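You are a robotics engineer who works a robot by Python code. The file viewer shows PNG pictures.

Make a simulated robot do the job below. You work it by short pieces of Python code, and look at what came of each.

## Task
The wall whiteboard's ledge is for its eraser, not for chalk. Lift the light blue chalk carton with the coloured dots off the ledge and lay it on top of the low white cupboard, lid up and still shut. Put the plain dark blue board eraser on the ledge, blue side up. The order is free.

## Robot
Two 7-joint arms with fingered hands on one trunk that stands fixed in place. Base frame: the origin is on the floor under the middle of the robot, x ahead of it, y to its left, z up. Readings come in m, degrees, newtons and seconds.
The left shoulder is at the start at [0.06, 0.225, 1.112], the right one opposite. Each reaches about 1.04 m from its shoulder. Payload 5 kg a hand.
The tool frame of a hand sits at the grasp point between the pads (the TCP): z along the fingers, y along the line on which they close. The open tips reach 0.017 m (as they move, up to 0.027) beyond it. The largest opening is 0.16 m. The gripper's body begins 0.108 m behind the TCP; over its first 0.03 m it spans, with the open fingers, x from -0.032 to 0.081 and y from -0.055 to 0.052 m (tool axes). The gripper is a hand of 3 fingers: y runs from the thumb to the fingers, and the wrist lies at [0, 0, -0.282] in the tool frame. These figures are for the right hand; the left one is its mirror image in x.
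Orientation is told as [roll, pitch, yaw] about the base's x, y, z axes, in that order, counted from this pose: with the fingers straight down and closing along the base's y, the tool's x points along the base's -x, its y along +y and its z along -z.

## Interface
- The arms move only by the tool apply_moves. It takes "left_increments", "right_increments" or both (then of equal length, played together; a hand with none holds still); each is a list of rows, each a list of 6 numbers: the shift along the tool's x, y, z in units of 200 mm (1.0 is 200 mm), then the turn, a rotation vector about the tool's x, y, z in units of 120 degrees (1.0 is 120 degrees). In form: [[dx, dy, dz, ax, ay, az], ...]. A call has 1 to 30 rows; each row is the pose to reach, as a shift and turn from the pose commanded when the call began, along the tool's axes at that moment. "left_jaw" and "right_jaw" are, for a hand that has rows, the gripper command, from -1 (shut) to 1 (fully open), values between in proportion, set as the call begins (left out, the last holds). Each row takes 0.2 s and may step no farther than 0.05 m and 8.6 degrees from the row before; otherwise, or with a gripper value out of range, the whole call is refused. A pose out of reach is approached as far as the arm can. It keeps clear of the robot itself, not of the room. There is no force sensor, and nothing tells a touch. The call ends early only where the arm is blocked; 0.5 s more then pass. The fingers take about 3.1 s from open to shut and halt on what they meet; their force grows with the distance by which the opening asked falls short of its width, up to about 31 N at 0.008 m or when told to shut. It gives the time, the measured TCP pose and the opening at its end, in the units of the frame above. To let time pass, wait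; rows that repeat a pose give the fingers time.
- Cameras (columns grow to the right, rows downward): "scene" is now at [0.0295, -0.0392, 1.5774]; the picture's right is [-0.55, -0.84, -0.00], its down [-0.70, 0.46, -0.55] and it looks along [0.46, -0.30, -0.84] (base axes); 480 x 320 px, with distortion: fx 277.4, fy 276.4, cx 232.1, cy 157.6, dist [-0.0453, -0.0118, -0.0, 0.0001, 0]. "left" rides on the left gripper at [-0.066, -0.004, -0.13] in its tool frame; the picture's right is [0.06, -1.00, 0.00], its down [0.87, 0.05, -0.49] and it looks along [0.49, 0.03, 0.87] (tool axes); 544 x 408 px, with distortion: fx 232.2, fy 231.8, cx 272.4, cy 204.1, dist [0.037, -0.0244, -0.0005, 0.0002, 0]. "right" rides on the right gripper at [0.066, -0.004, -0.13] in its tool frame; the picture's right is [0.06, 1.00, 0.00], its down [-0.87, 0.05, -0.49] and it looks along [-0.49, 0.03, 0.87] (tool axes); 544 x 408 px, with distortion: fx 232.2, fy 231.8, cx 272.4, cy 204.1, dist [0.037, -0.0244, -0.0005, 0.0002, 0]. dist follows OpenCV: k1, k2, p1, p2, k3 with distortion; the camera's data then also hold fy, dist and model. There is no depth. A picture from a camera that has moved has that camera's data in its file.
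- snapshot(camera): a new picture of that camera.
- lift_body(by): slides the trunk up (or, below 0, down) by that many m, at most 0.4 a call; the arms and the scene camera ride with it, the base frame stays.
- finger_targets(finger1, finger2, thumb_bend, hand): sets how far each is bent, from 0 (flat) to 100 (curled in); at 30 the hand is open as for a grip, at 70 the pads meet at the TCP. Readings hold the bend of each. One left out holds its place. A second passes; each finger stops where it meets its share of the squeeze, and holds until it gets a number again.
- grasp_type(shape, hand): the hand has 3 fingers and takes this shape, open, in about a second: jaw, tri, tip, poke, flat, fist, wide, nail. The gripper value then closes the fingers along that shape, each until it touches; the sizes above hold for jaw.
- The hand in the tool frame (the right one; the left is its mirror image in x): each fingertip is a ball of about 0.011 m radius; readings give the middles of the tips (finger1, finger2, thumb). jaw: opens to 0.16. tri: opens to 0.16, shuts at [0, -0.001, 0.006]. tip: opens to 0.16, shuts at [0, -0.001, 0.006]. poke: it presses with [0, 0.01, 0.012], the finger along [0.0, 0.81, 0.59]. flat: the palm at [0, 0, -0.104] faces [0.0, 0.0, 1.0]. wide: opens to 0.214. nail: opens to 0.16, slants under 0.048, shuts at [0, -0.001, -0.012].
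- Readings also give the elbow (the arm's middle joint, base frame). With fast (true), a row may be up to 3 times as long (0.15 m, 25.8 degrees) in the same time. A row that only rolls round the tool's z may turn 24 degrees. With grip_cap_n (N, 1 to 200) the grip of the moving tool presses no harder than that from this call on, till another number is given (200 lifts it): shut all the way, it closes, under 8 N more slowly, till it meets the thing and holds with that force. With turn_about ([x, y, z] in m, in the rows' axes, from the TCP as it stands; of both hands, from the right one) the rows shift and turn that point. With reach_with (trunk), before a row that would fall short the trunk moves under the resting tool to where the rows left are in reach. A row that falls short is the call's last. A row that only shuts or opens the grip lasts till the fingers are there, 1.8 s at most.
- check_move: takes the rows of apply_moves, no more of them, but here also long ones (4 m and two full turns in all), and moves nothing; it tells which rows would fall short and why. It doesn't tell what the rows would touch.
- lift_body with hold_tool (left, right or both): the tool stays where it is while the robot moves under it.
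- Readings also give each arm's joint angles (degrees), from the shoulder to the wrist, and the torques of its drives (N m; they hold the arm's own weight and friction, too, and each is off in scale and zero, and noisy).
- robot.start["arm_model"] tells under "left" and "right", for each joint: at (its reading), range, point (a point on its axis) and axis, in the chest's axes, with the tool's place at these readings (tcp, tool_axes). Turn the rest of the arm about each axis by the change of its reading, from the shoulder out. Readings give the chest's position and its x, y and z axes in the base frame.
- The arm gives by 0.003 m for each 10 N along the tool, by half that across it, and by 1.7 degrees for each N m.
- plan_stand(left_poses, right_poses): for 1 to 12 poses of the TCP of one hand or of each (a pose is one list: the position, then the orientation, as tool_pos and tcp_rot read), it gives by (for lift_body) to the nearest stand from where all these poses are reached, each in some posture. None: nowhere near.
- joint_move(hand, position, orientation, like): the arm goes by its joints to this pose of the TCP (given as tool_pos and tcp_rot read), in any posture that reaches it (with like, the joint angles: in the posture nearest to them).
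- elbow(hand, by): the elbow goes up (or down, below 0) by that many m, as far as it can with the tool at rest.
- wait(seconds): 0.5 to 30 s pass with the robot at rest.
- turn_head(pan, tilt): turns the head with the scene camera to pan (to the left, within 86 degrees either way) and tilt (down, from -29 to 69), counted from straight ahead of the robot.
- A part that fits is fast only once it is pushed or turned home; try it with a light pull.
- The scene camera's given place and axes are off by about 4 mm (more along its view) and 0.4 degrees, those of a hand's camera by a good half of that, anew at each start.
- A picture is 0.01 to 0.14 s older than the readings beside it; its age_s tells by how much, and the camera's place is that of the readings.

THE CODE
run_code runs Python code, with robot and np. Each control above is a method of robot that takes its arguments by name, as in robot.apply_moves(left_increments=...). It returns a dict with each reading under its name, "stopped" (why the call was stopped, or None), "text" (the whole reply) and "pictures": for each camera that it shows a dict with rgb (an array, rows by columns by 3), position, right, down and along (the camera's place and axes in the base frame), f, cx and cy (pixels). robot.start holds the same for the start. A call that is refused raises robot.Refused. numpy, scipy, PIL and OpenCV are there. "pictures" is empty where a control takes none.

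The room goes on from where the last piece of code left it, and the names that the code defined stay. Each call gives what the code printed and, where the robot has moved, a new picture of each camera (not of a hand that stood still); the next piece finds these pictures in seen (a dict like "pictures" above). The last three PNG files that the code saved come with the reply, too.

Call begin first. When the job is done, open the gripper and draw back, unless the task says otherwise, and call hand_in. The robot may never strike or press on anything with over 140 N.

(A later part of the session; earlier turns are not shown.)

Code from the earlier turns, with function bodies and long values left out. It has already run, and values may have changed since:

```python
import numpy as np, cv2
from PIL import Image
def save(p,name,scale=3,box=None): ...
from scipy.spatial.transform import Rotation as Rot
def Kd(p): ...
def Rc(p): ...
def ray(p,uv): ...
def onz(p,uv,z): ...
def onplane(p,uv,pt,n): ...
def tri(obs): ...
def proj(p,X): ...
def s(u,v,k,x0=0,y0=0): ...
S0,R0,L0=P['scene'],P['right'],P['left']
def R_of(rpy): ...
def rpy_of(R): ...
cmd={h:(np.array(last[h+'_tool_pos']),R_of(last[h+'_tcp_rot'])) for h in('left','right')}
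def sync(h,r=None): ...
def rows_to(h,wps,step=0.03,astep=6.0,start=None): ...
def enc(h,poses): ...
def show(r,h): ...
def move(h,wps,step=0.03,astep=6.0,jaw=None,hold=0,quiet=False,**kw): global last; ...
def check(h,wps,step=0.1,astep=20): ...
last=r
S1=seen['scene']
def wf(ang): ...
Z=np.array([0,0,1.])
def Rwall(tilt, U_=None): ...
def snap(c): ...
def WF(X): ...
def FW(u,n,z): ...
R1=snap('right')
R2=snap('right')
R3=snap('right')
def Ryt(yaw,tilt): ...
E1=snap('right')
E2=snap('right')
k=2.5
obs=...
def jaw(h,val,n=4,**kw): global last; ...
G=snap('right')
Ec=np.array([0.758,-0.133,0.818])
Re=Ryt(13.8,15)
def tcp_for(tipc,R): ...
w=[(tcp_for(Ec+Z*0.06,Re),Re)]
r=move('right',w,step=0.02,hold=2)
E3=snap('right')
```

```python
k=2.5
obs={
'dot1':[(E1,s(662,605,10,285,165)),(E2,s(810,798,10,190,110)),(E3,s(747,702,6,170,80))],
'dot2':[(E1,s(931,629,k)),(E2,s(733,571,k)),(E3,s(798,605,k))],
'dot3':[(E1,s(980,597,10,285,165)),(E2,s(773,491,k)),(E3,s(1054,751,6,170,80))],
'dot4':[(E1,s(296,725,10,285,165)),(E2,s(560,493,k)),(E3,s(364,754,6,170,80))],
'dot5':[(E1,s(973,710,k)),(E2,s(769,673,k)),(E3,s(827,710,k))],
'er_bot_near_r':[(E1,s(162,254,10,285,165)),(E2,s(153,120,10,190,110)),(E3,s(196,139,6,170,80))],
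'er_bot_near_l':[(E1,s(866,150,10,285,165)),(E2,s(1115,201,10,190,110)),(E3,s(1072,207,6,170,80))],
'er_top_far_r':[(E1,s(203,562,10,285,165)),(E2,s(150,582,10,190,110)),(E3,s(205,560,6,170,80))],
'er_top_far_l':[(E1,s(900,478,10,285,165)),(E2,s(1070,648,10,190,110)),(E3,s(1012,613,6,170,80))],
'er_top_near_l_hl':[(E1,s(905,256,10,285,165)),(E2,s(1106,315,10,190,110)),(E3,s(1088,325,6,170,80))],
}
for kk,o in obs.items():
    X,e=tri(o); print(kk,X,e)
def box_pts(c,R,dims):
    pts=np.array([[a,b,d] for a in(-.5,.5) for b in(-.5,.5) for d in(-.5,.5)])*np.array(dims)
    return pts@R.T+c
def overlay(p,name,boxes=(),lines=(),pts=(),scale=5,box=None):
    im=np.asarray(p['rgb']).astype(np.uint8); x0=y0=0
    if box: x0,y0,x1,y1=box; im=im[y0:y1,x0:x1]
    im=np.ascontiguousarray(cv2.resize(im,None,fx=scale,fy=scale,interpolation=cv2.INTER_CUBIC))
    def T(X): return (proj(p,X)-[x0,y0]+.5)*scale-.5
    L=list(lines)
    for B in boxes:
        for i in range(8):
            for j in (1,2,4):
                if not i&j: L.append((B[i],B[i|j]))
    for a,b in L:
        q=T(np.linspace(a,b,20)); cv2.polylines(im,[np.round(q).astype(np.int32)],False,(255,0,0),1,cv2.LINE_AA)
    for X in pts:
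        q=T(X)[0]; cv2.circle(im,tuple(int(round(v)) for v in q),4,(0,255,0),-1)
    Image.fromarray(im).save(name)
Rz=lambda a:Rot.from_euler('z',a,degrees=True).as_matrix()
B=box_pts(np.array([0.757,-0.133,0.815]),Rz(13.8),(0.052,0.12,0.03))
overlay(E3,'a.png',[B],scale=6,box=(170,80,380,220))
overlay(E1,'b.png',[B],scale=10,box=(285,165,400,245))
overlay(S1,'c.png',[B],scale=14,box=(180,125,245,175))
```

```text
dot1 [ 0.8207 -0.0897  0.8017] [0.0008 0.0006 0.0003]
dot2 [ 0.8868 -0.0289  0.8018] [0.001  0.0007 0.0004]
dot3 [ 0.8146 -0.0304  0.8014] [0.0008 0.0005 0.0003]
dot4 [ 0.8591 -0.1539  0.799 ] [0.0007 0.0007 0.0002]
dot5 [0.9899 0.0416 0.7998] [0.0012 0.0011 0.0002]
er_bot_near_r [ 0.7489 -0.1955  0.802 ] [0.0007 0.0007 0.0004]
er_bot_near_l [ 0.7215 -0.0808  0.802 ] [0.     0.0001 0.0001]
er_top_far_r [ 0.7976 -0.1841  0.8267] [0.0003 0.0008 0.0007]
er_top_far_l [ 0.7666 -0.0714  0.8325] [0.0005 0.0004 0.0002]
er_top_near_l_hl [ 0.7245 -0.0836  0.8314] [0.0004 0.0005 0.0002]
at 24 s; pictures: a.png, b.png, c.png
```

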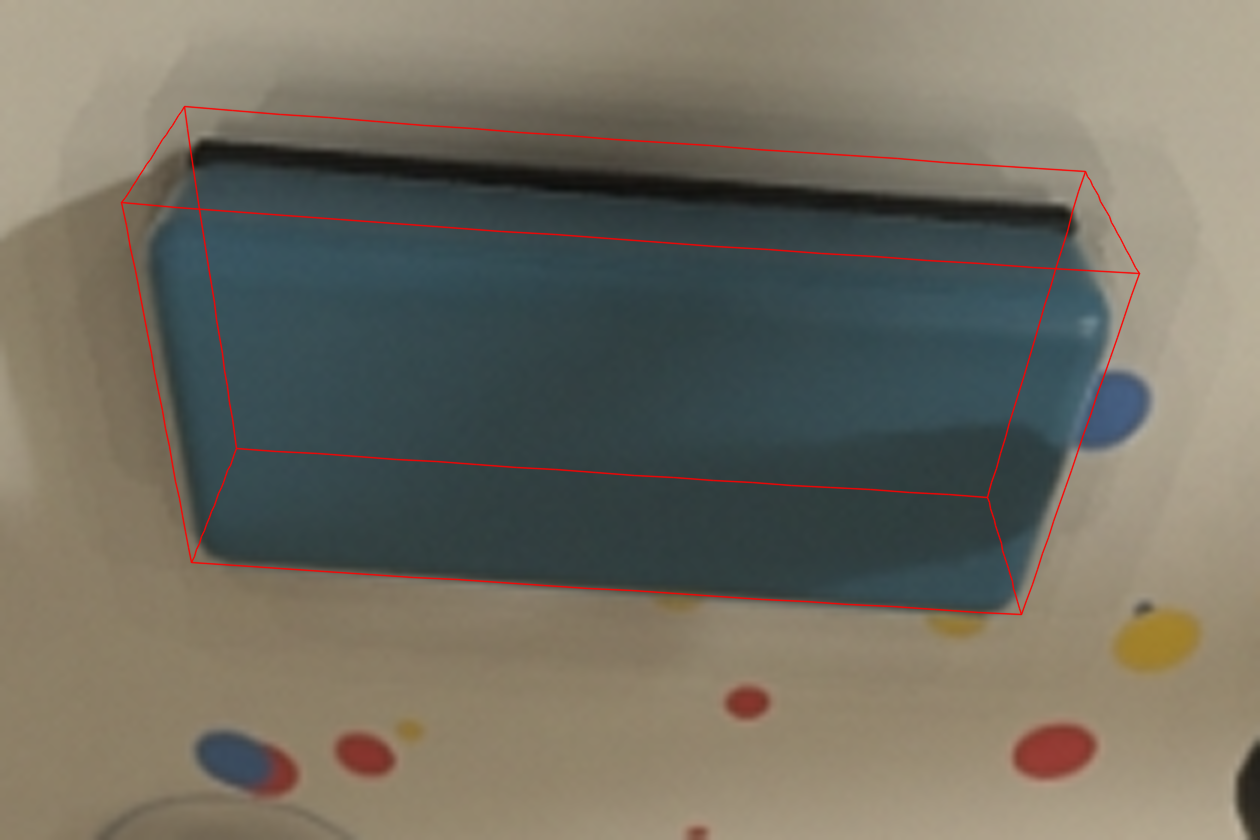

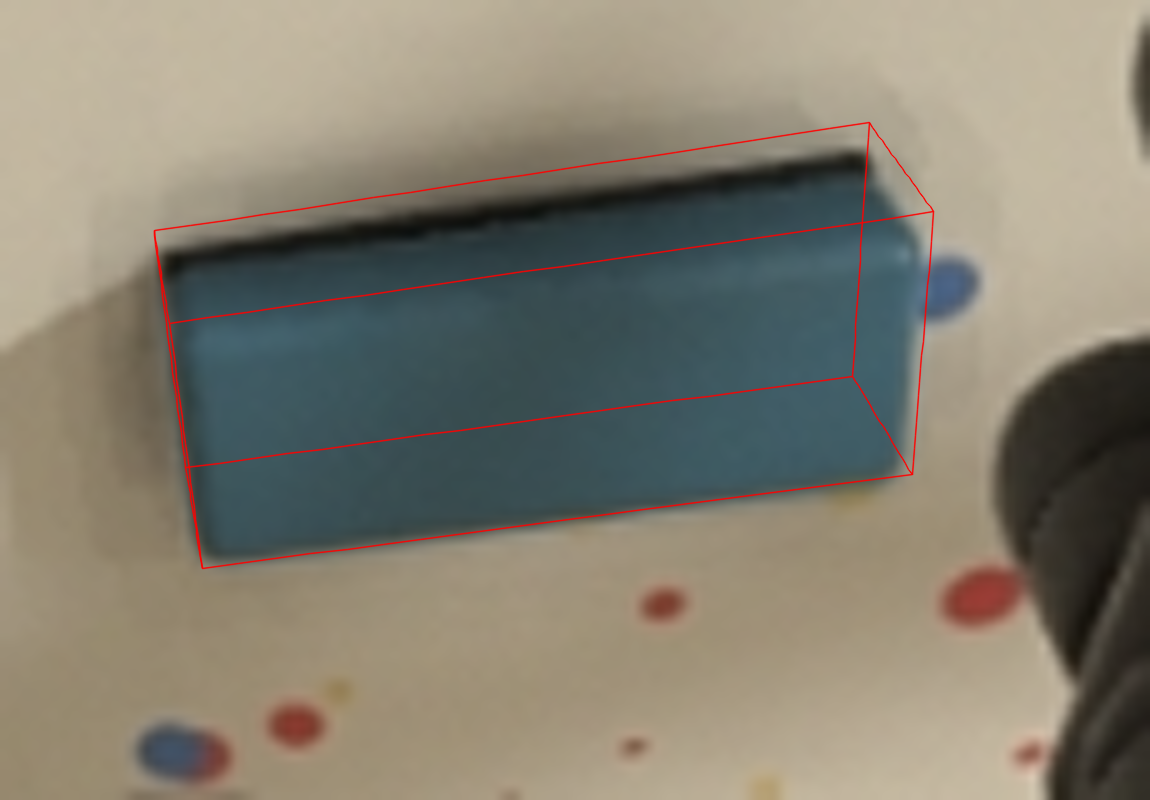

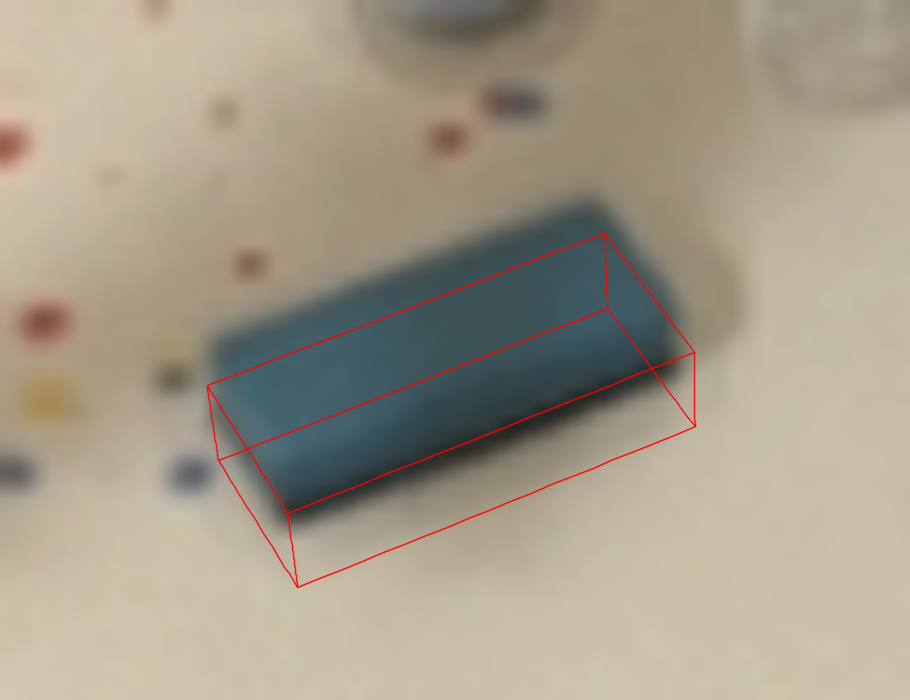

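```python
def goto(h,p,R,step=0.01,it=2,tol=0.0008,**kw):
    p=np.array(p,float)
    r=move(h,[(p,R)],step=step,hold=2,quiet=True,**kw)
    for i in range(it):
        if r['stopped']: break
        e=p-np.array(r[h+'_tool_pos'])
        if np.linalg.norm(e)<tol or np.linalg.norm(e)>0.005: break
        r=move(h,[(cmd[h][0]+e,cmd[h][1])],hold=2,quiet=True)
    show(r,h); return r
Ec=np.array([0.7595,-0.1324,0.8195]); Re=Ryt(13.5,15)
r=goto('right',tcp_for(Ec+Z*0.02,Re),Re)
off=cmd['right'][0]-np.array(r['right_tool_pos']); print('off',off)
r=move('right',[(tcp_for(Ec,Re)+off,Re)],step=0.006,hold=2)
print(tcp_for(Ec,Re))
E4=snap('right'); save(E4,'a.png',2.5)
```

```text
right pos [ 0.7588 -0.1324  0.845 ] rot [-0.1, -14.9, 13.4] gap 0.1478 stopped None
   joints [-34.6, 67.3, -51.7, 79.2, -123.0, -47.3, 66.1] elbow [0.3881, -0.0897, 1.3023] chest [0.0002, -0.0002, 1.1117]
off [-0.001  -0.0027  0.0016]
right pos [ 0.7573 -0.134   0.8263] rot [-0.1, -14.9, 13.4] gap 0.1478 stopped None
   joints [-33.7, 68.5, -50.8, 79.5, -122.2, -45.4, 64.4] elbow [0.3958, -0.0894, 1.2925] chest [0.0001, -0.0002, 1.1117]
[ 0.7581 -0.1327  0.825 ]
at 28 s; pictures: scene, right, a.png
```

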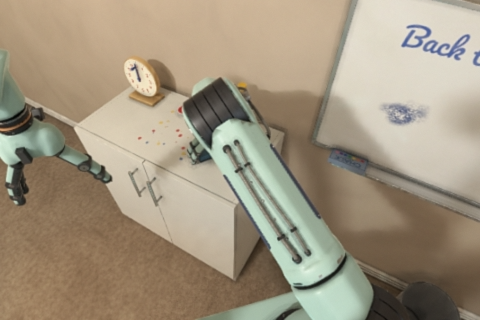

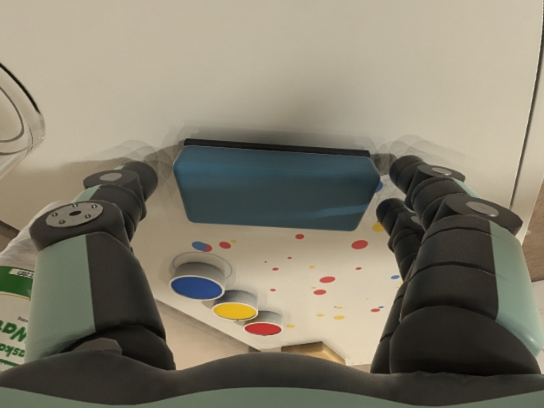

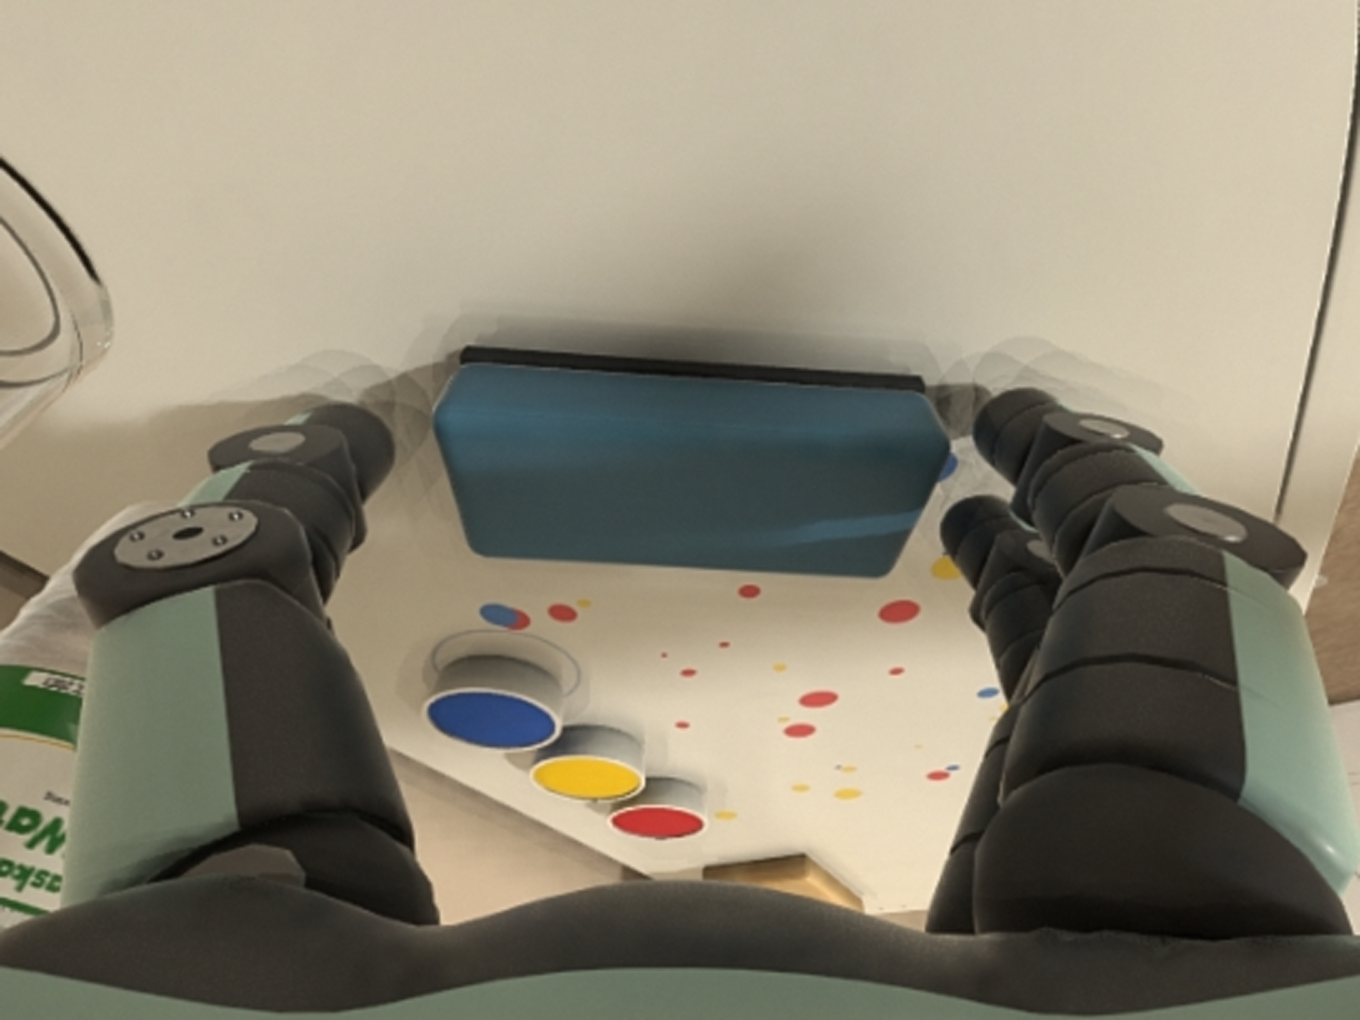

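```python
def tips(r,h='right'):
    R=R_of(r[h+'_tcp_rot']); return np.array(r[h+'_fingertips'])@R.T+np.array(r[h+'_tool_pos'])
r=move('right',[(cmd['right'][0]+np.array([0.0008,0.0015,-0.0018]),Re)],hold=2)
print(tips(r))
E4=snap('right')
B=box_pts(np.array([0.7595,-0.1324,0.8165]),Rz(13.5),(0.05,0.118,0.031))
overlay(E4,'a.png',[B],pts=tips(r),scale=4,box=(100,110,450,260))
r=jaw('right',-1,n=8,grip_cap_n=15)
show(r,'right')
E5=snap('right')
overlay(E5,'b.png',[B],pts=tips(r),scale=4,box=(100,110,450,260))
```

```text
right pos [ 0.7584 -0.1337  0.8239] rot [-0.1, -14.9, 13.4] gap 0.1478 stopped None
   joints [-33.6, 68.9, -50.8, 79.1, -122.2, -45.4, 64.5] elbow [0.3951, -0.0922, 1.2906] chest [0.0001, -0.0002, 1.1117]
[[ 0.7266 -0.0545  0.814 ]
 [ 0.7543 -0.0482  0.8222]
 [ 0.7792 -0.2169  0.819 ]]
jaw -1 gap 0.116 bend [41.0, 41.0, 41.0] tips [[0.0149, 0.0682, 0.0071], [-0.015, 0.0681, 0.0066], [-0.0004, -0.0712, 0.005]] None
right pos [ 0.7586 -0.1336  0.8237] rot [-0.1, -14.9, 13.4] gap 0.116 stopped None
   joints [-33.5, 68.9, -50.8, 79.1, -122.1, -45.4, 64.5] elbow [0.3926, -0.0897, 1.2886] chest [0.0002, -0.0002, 1.1117]
at 32 s; pictures: scene, right, a.png, b.png
```

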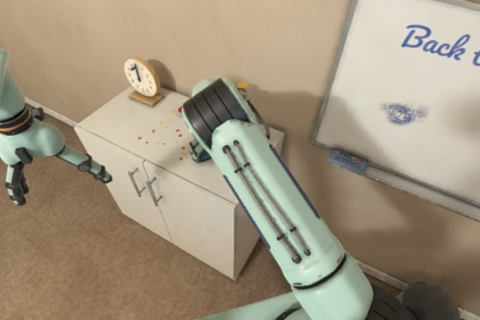

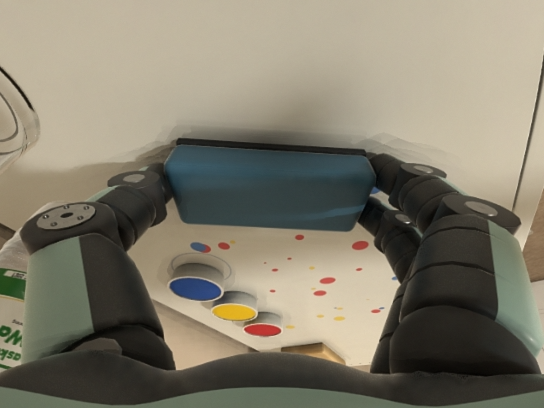

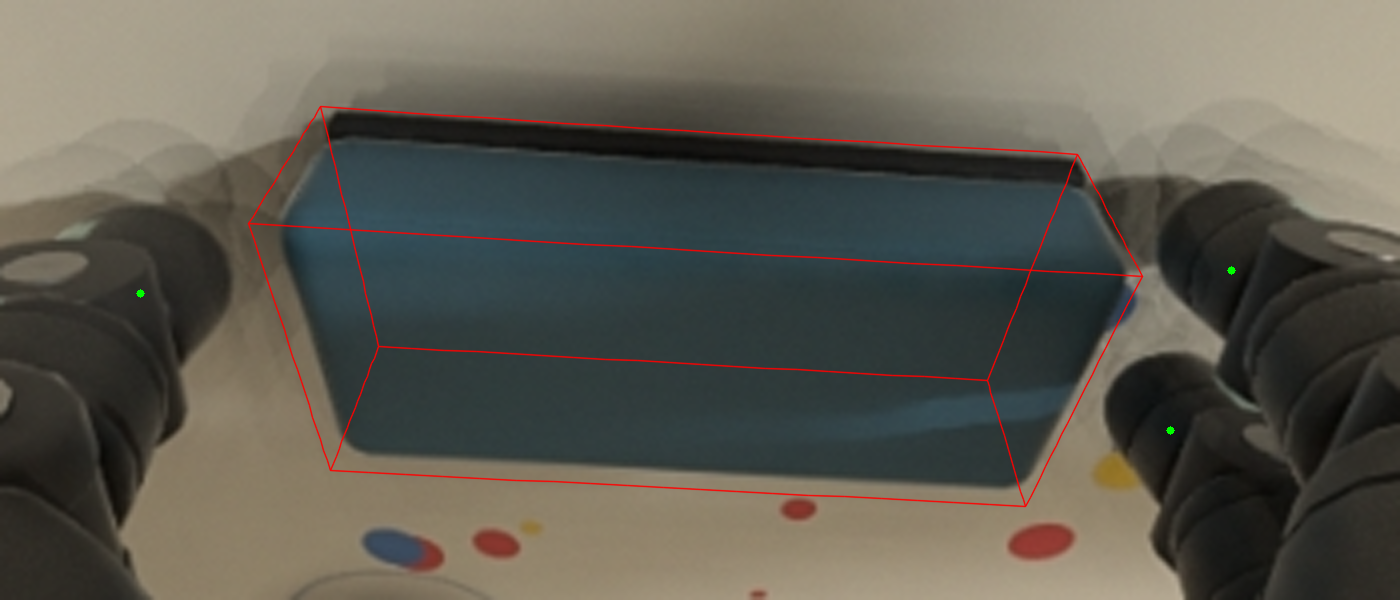

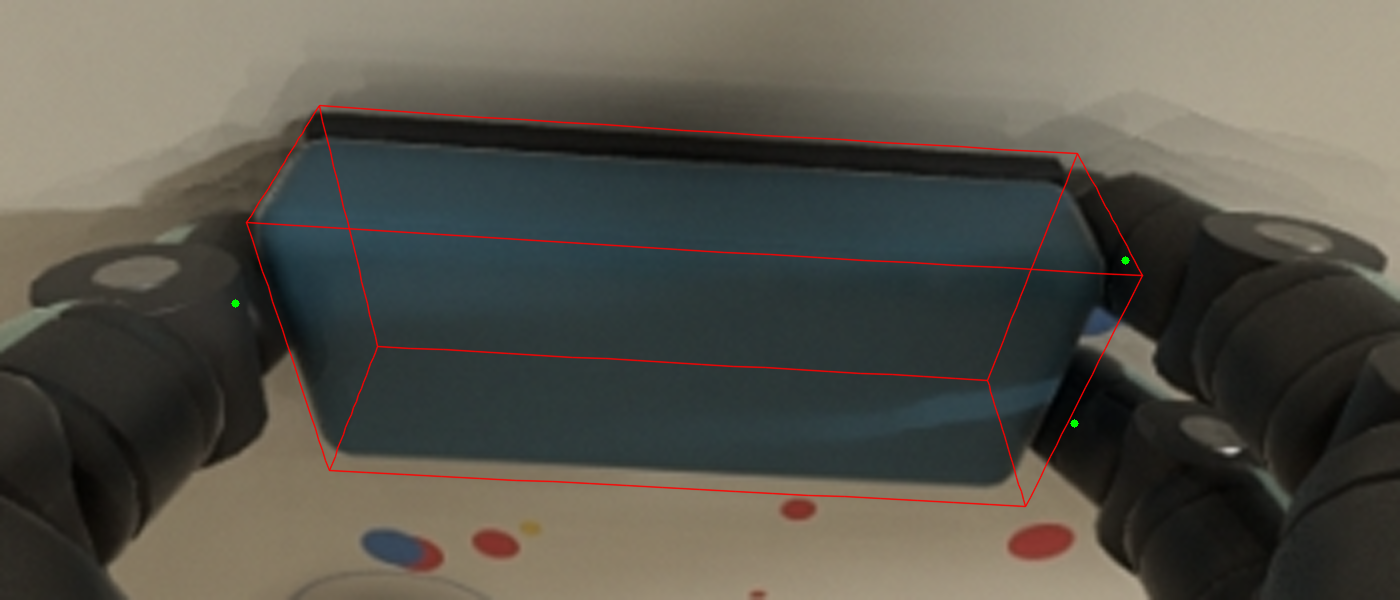

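```python
pg=np.array(r['right_tool_pos']); Rg=R_of(r['right_tcp_rot'])
ErT=(Rg.T@(np.array([0.7598,-0.1345,0.816])-pg), Rg.T@Rz(13.5))
print(ErT)
r=move('right',[(cmd['right'][0]+Z*0.03,Re)],step=0.008)
r=move('right',[(np.array([0.70,-0.14,0.95]),Re)],step=0.02)
E6=snap('right'); save(E6,'a.png',4,(100,110,450,260))
save(R1,'b.png',6,(0,130,240,210))
save(R0,'c.png',6,(0,0,240,190))
```

```text
(array([ 0.0011, -0.0011,  0.0077]), array([[-0.9664,  0.0017, -0.2571],
       [ 0.0022,  1.    , -0.0017],
       [ 0.2571, -0.0022, -0.9664]]))
right pos [ 0.7583 -0.1339  0.8537] rot [-0.1, -14.9, 13.4] gap 0.116 stopped None
   joints [-35.1, 66.8, -52.4, 79.3, -122.8, -48.2, 66.5] elbow [0.388, -0.0883, 1.304] chest [-0.0002, -0.0001, 1.1122]
right pos [ 0.699  -0.138   0.9494] rot [-0.1, -15.0, 13.4] gap 0.116 stopped None
   joints [-46.0, 55.4, -59.1, 91.6, -125.8, -51.1, 67.3] elbow [0.3226, -0.0845, 1.3881] chest [-0.0001, -0.0001, 1.1122]
at 35 s; pictures: scene, right, a.png, b.png, c.png
```

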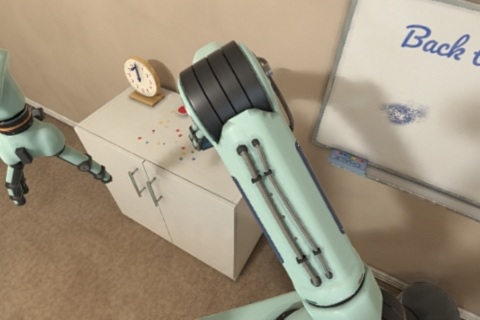

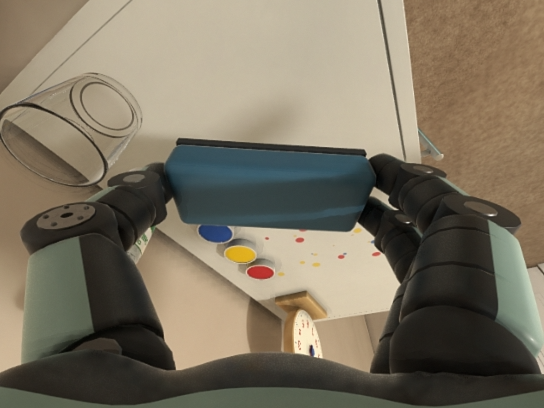

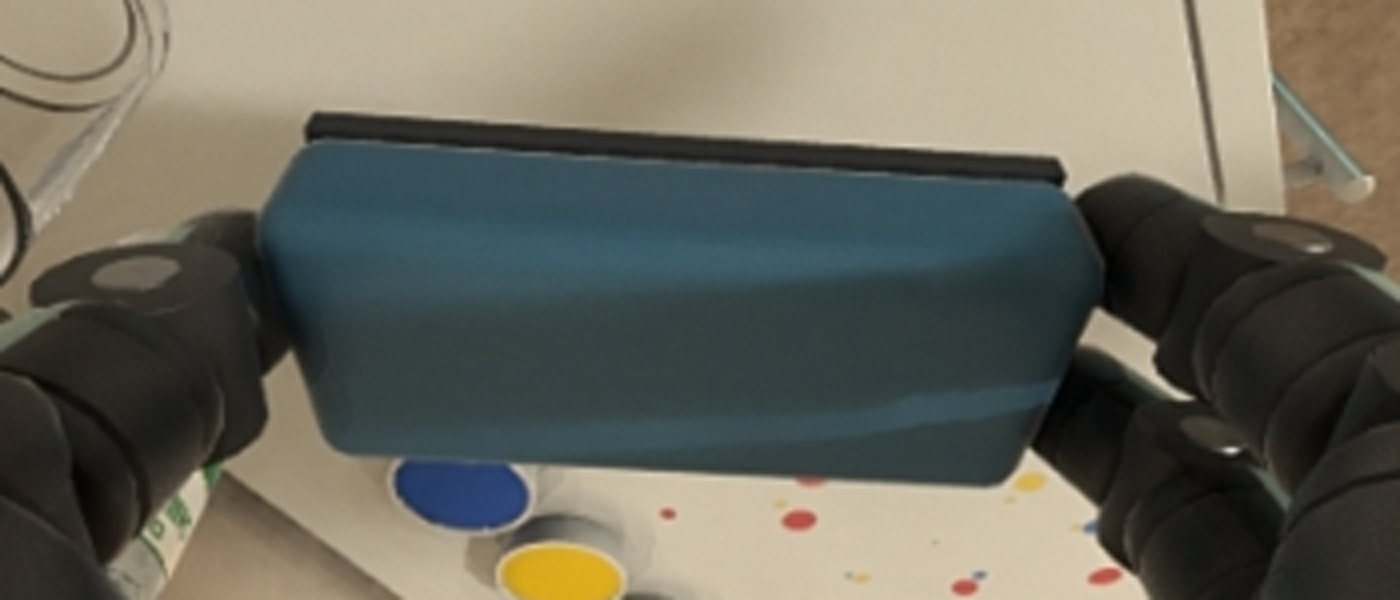

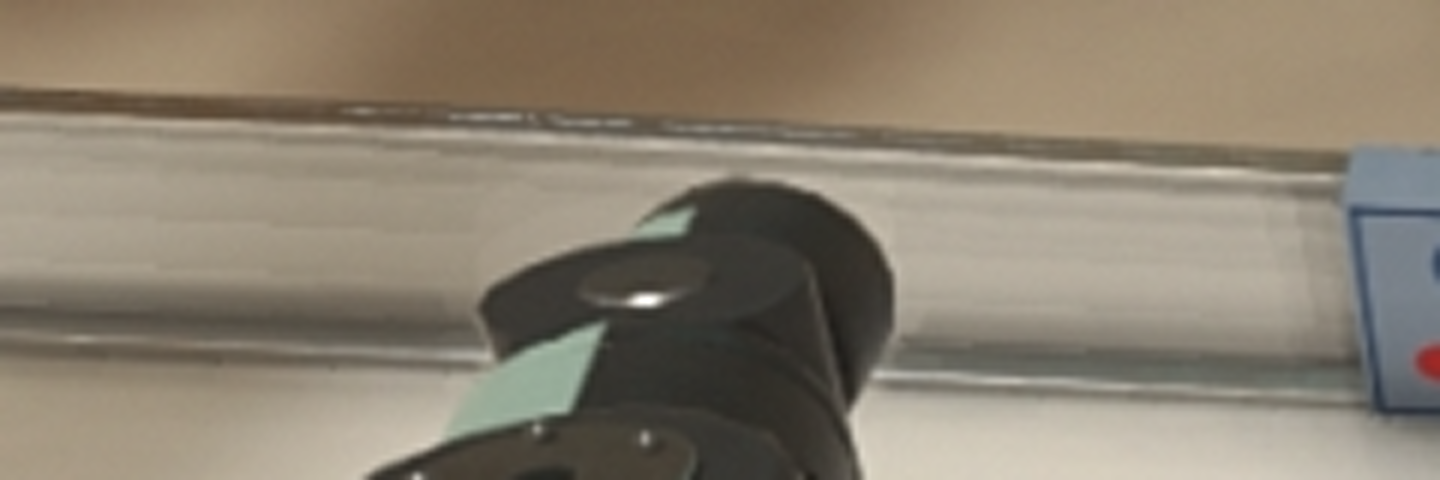

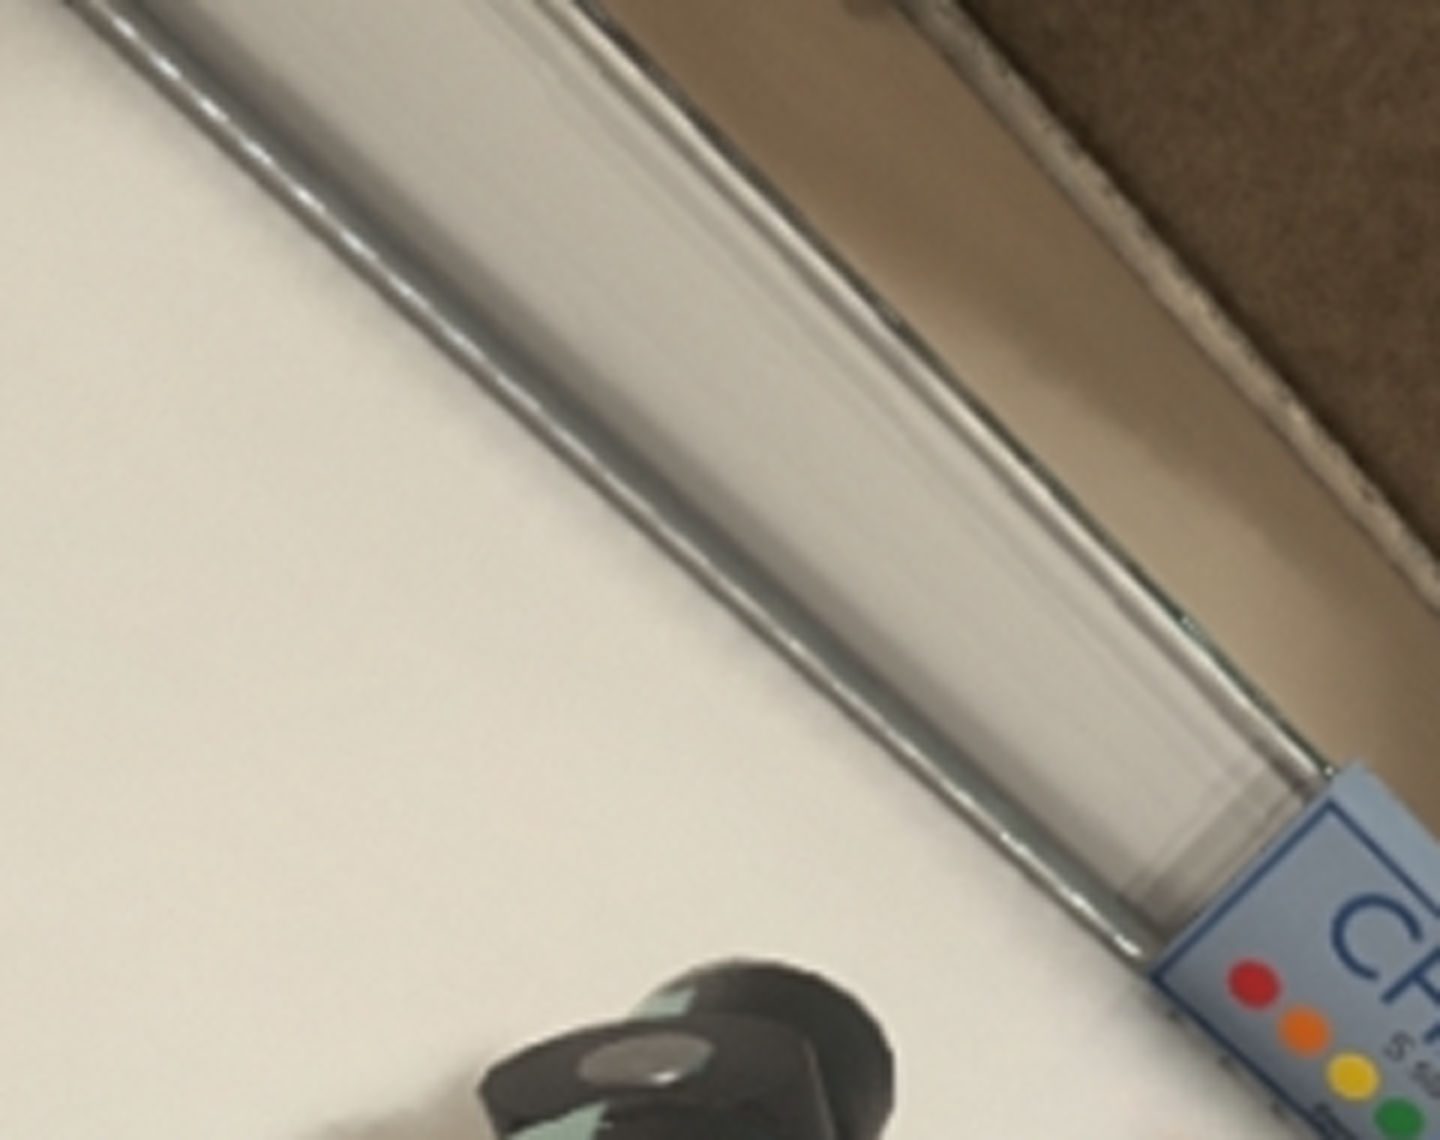

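```python
def hdir(p,a,b):
    _,v1=ray(p,a);_,v2=ray(p,b);n=np.cross(v1,v2);d=np.cross(n,Z);d/=np.linalg.norm(d)
    if d[0]<0:d=-d
    return np.degrees(np.arctan2(d[1],d[0]))
print(hdir(R0,s(100,10,6),s(1130,945,6)),hdir(R0,s(590,0,6),s(1340,775,6)),hdir(R0,s(945,0,6),s(1440,560,6)))
print(hdir(R1,s(0,87,6,0,130),s(1340,153,6,0,130)),hdir(R1,s(100,340,6,0,130),s(1300,393,6,0,130)))
U,N=wf(45.4)
def strip(p,u0,u1,n_=-0.85,z_=0.80,span=0.06,name=None):
    # rows: angle in the n-z plane, columns: u
    c=WF(p['position']); d=np.array([n_-c[1],z_-c[2]]); L=np.linalg.norm(d); a0=np.arctan2(d[0],-d[1])
    ang=a0+np.linspace(-span/L,span/L,480); us=np.linspace(u0,u1,300)
    A,UU=np.meshgrid(ang,us,indexing='ij')
    X=UU[...,None]*U+(c[1]+L*np.sin(A))[...,None]*N+(c[2]-L*np.cos(A))[...,None]*Z
    uv=proj(p,X.reshape(-1,3)).reshape(480,300,2).astype(np.float32)
    im=cv2.remap(np.asarray(p['rgb']).astype(np.uint8),uv[...,0],uv[...,1],cv2.INTER_CUBIC)
    return im,ang,c
ST=[strip(p,-0.30,-0.08) for p in (R0,R1,R2,R3)]
im=np.hstack([x[0] for x in ST]).copy()
for y in range(0,480,20):
    for j in range(4):
        cv2.line(im,(j*300,y),(j*300+6,y),(255,0,0),1); cv2.putText(im,str(y),(j*300+8,y+4),0,0.3,(255,0,0),1)
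save(im,'a.png',1.5)
for x in ST: print(x[2],np.degrees(x[1][[0,-1]]))
```

```text
45.48891840459839 45.31112344782492 45.906846638660895
44.896964821592675 45.07088463881477
[-0.0999 -0.7182  1.1331] [-31.189  -11.9966]
[-0.0297 -0.6523  1.1006] [-42.8925 -23.7838]
[-0.0257 -0.5832  0.9347] [-74.7144 -51.71  ]
[-0.1863 -0.6187  0.961 ] [-67.3576 -42.9602]
at 35 s; pictures: a.png
```

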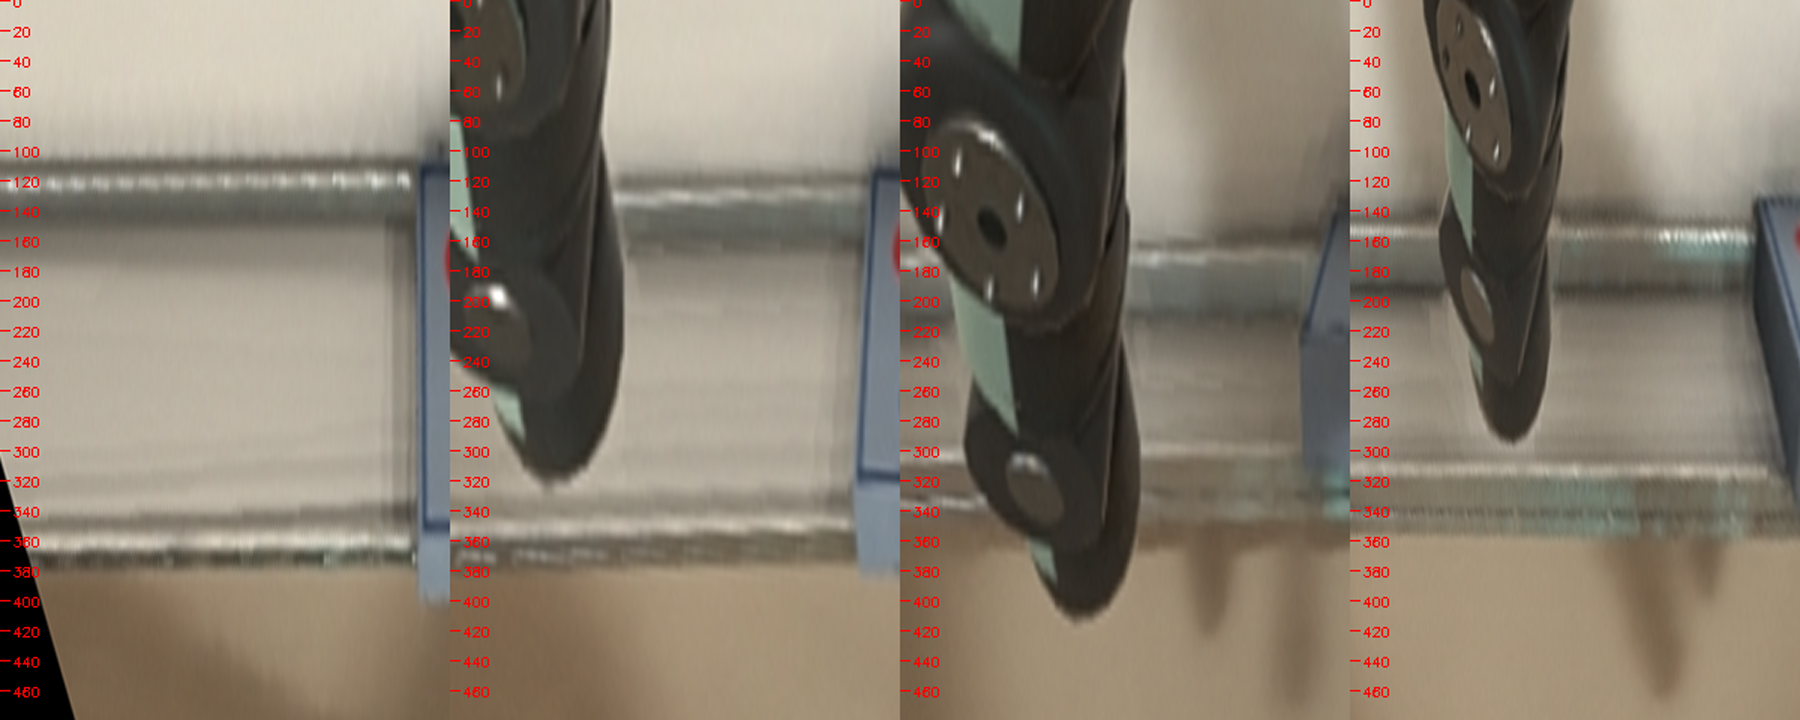

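```python
def isect(ST,rows):
    A=[];b=[]
    for (im,ang,c),rw in zip(ST,rows):
        if rw is None: continue
        a=np.interp(rw,np.arange(480),ang); n=np.array([np.cos(a),np.sin(a)]); A.append(n); b.append(n@c[1:])
    A=np.array(A);b=np.array(b);x=np.linalg.lstsq(A,b,rcond=None)[0]; return x,A@x-b
for nm,rw in [('board/frame',(106,116,160,143)),('frame top front',(120,130,171,156)),('floor back',(150,165,212,195)),('lip top',(360,347,299,313)),('outer bottom',(377,374,343,355))]:
    print(nm,isect(ST,rw))
for X in ([0.5612,-0.6834,0.8135],[0.5149,-0.6374,0.8222],[0.6049,-0.5454,0.8235],[0.651,-0.5914,0.8146],[0.5989,-0.5595,0.7882],[0.7066,-0.5396,0.808]): print(WF(X))
Rl=Rwall(15)
w=[([0.60,-0.22,0.98],Ryt(0,15)),(FW(-0.10,-0.66,0.98),Ryt(-35,15)),(FW(-0.25,-0.76,0.95),Rl),(FW(-0.25,-0.85,0.83),Rl)]
check('right',w)
print(FW(-0.25,-0.85,0.83))
```

```text
board/frame (array([-0.8834,  0.808 ]), array([ 0.0001, -0.0002, -0.0004,  0.0006]))
frame top front (array([-0.8804,  0.8058]), array([ 0.0001, -0.0002, -0.0003,  0.0004]))
floor back (array([-0.8769,  0.7953]), array([ 0.0001, -0.0002, -0.0004,  0.0006]))
lip top (array([-0.8183,  0.8013]), array([-0.0002,  0.0002, -0.0003,  0.0004]))
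outer bottom (array([-0.8172,  0.79  ]), array([-0.0001,  0.    , -0.0001,  0.0001]))
[-0.0926 -0.8794  0.8135]
[-0.0923 -0.8142  0.8222]
[ 0.0364 -0.8137  0.8235]
[ 0.036  -0.8788  0.8146]
[ 0.0221 -0.8193  0.7882]
[ 0.1119 -0.882   0.808 ]
every row is in reach
right fingertips at the last pose, as now bent (base frame): [[0.468, -0.717, 0.819], [0.488, -0.737, 0.827], [0.379, -0.826, 0.825]]
[ 0.4297 -0.7748  0.83  ]
at 35 s; pictures: scene
```

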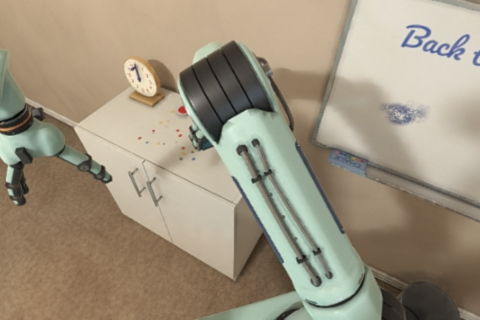

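```python
U,N=wf(45.3); Rl=Rwall(15)
w=[([0.60,-0.22,0.98],Ryt(0,15)),(FW(-0.10,-0.66,0.98),Ryt(-35,15)),(FW(-0.27,-0.76,0.94),Rl)]
r=move('right',w,step=0.025,astep=4,hold=2)
print(WF(r['right_tool_pos']),WF(r['right_elbow']))
r=robot.turn_head(pan=-50,tilt=48); last=r
F1=snap('right'); save(F1,'a.png',2.5)
```

```text
right pos [ 0.3495 -0.725   0.9393] rot [-0.2, -14.9, -44.9] gap 0.116 stopped None
   joints [4.0, 27.3, -71.8, 106.0, -127.3, -42.8, 50.3] elbow [0.2517, -0.3936, 1.4248] chest [-0.0002, -0.0002, 1.1121]
[-0.2695 -0.7584  0.9393] [-0.1027 -0.4558  1.4248]
at 43 s; pictures: scene, right, a.png
```

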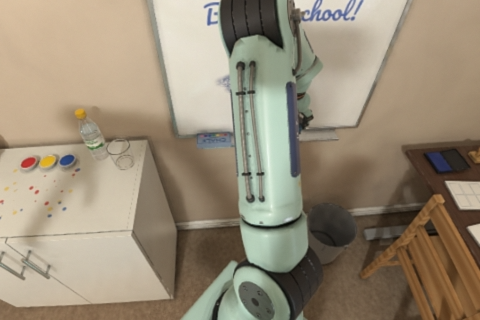

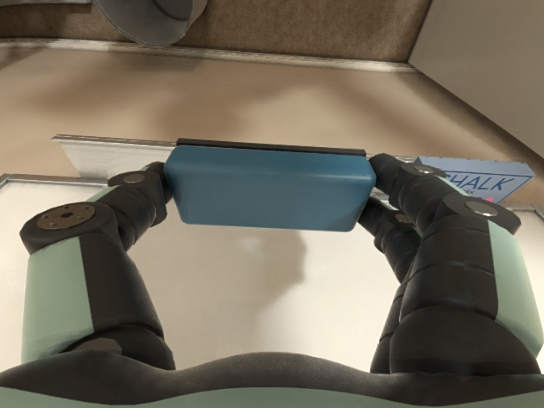

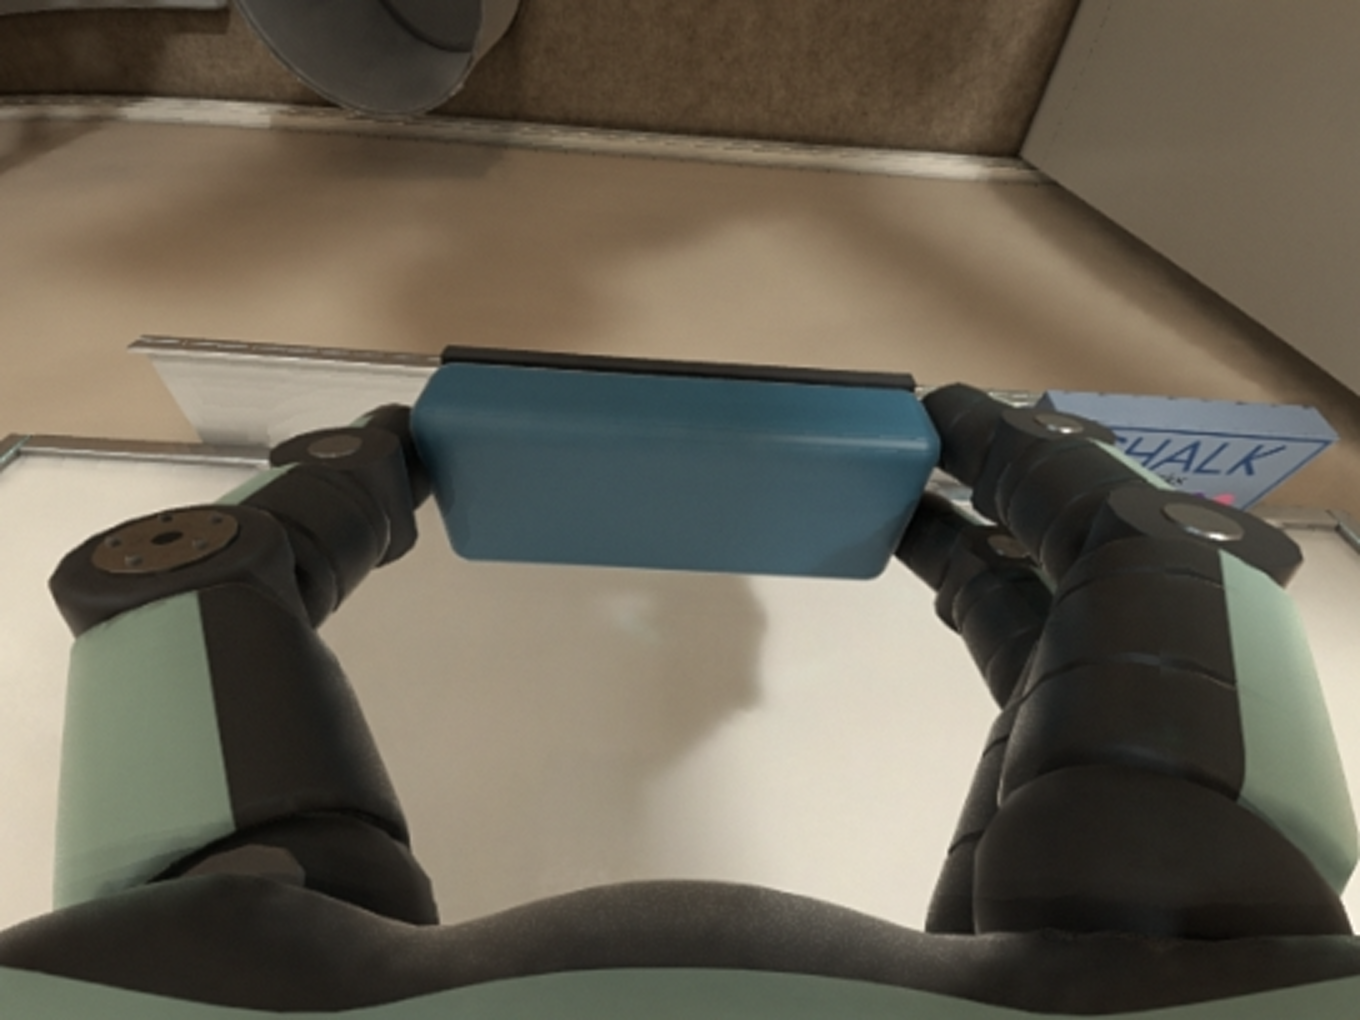

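```python
r=robot.turn_head(pan=-84,tilt=42); last=r
S2=snap('scene'); save(S2,'a.png',3)
uv=proj(S2,onz(seen['scene'],(445,160),0.72))[0]; print(uv)
x,y=int(uv[0]),int(uv[1])
save(S2,'b.png',10,(max(0,x-60),max(0,y-45),x+60,y+45))
def ledge_lines(u0=-0.52,u1=0.022):
    return [(FW(u0,n,z),FW(u1,n,z)) for n,z in [(-0.8834,0.808),(-0.8775,0.795),(-0.8183,0.8013),(-0.8172,0.79)]]
overlay(F1,'c.png',lines=ledge_lines(),scale=3,box=(0,100,544,260))
print(WF(onz(F1,s(143,335,2.5),0.79)),WF(onz(F1,s(128,349,2.5),0.802)))
```

```text
[288.3057 137.5143]
[-0.5306 -0.8146  0.79  ] [-0.5302 -0.8154  0.802 ]
at 45 s; pictures: scene, a.png, b.png, c.png
```

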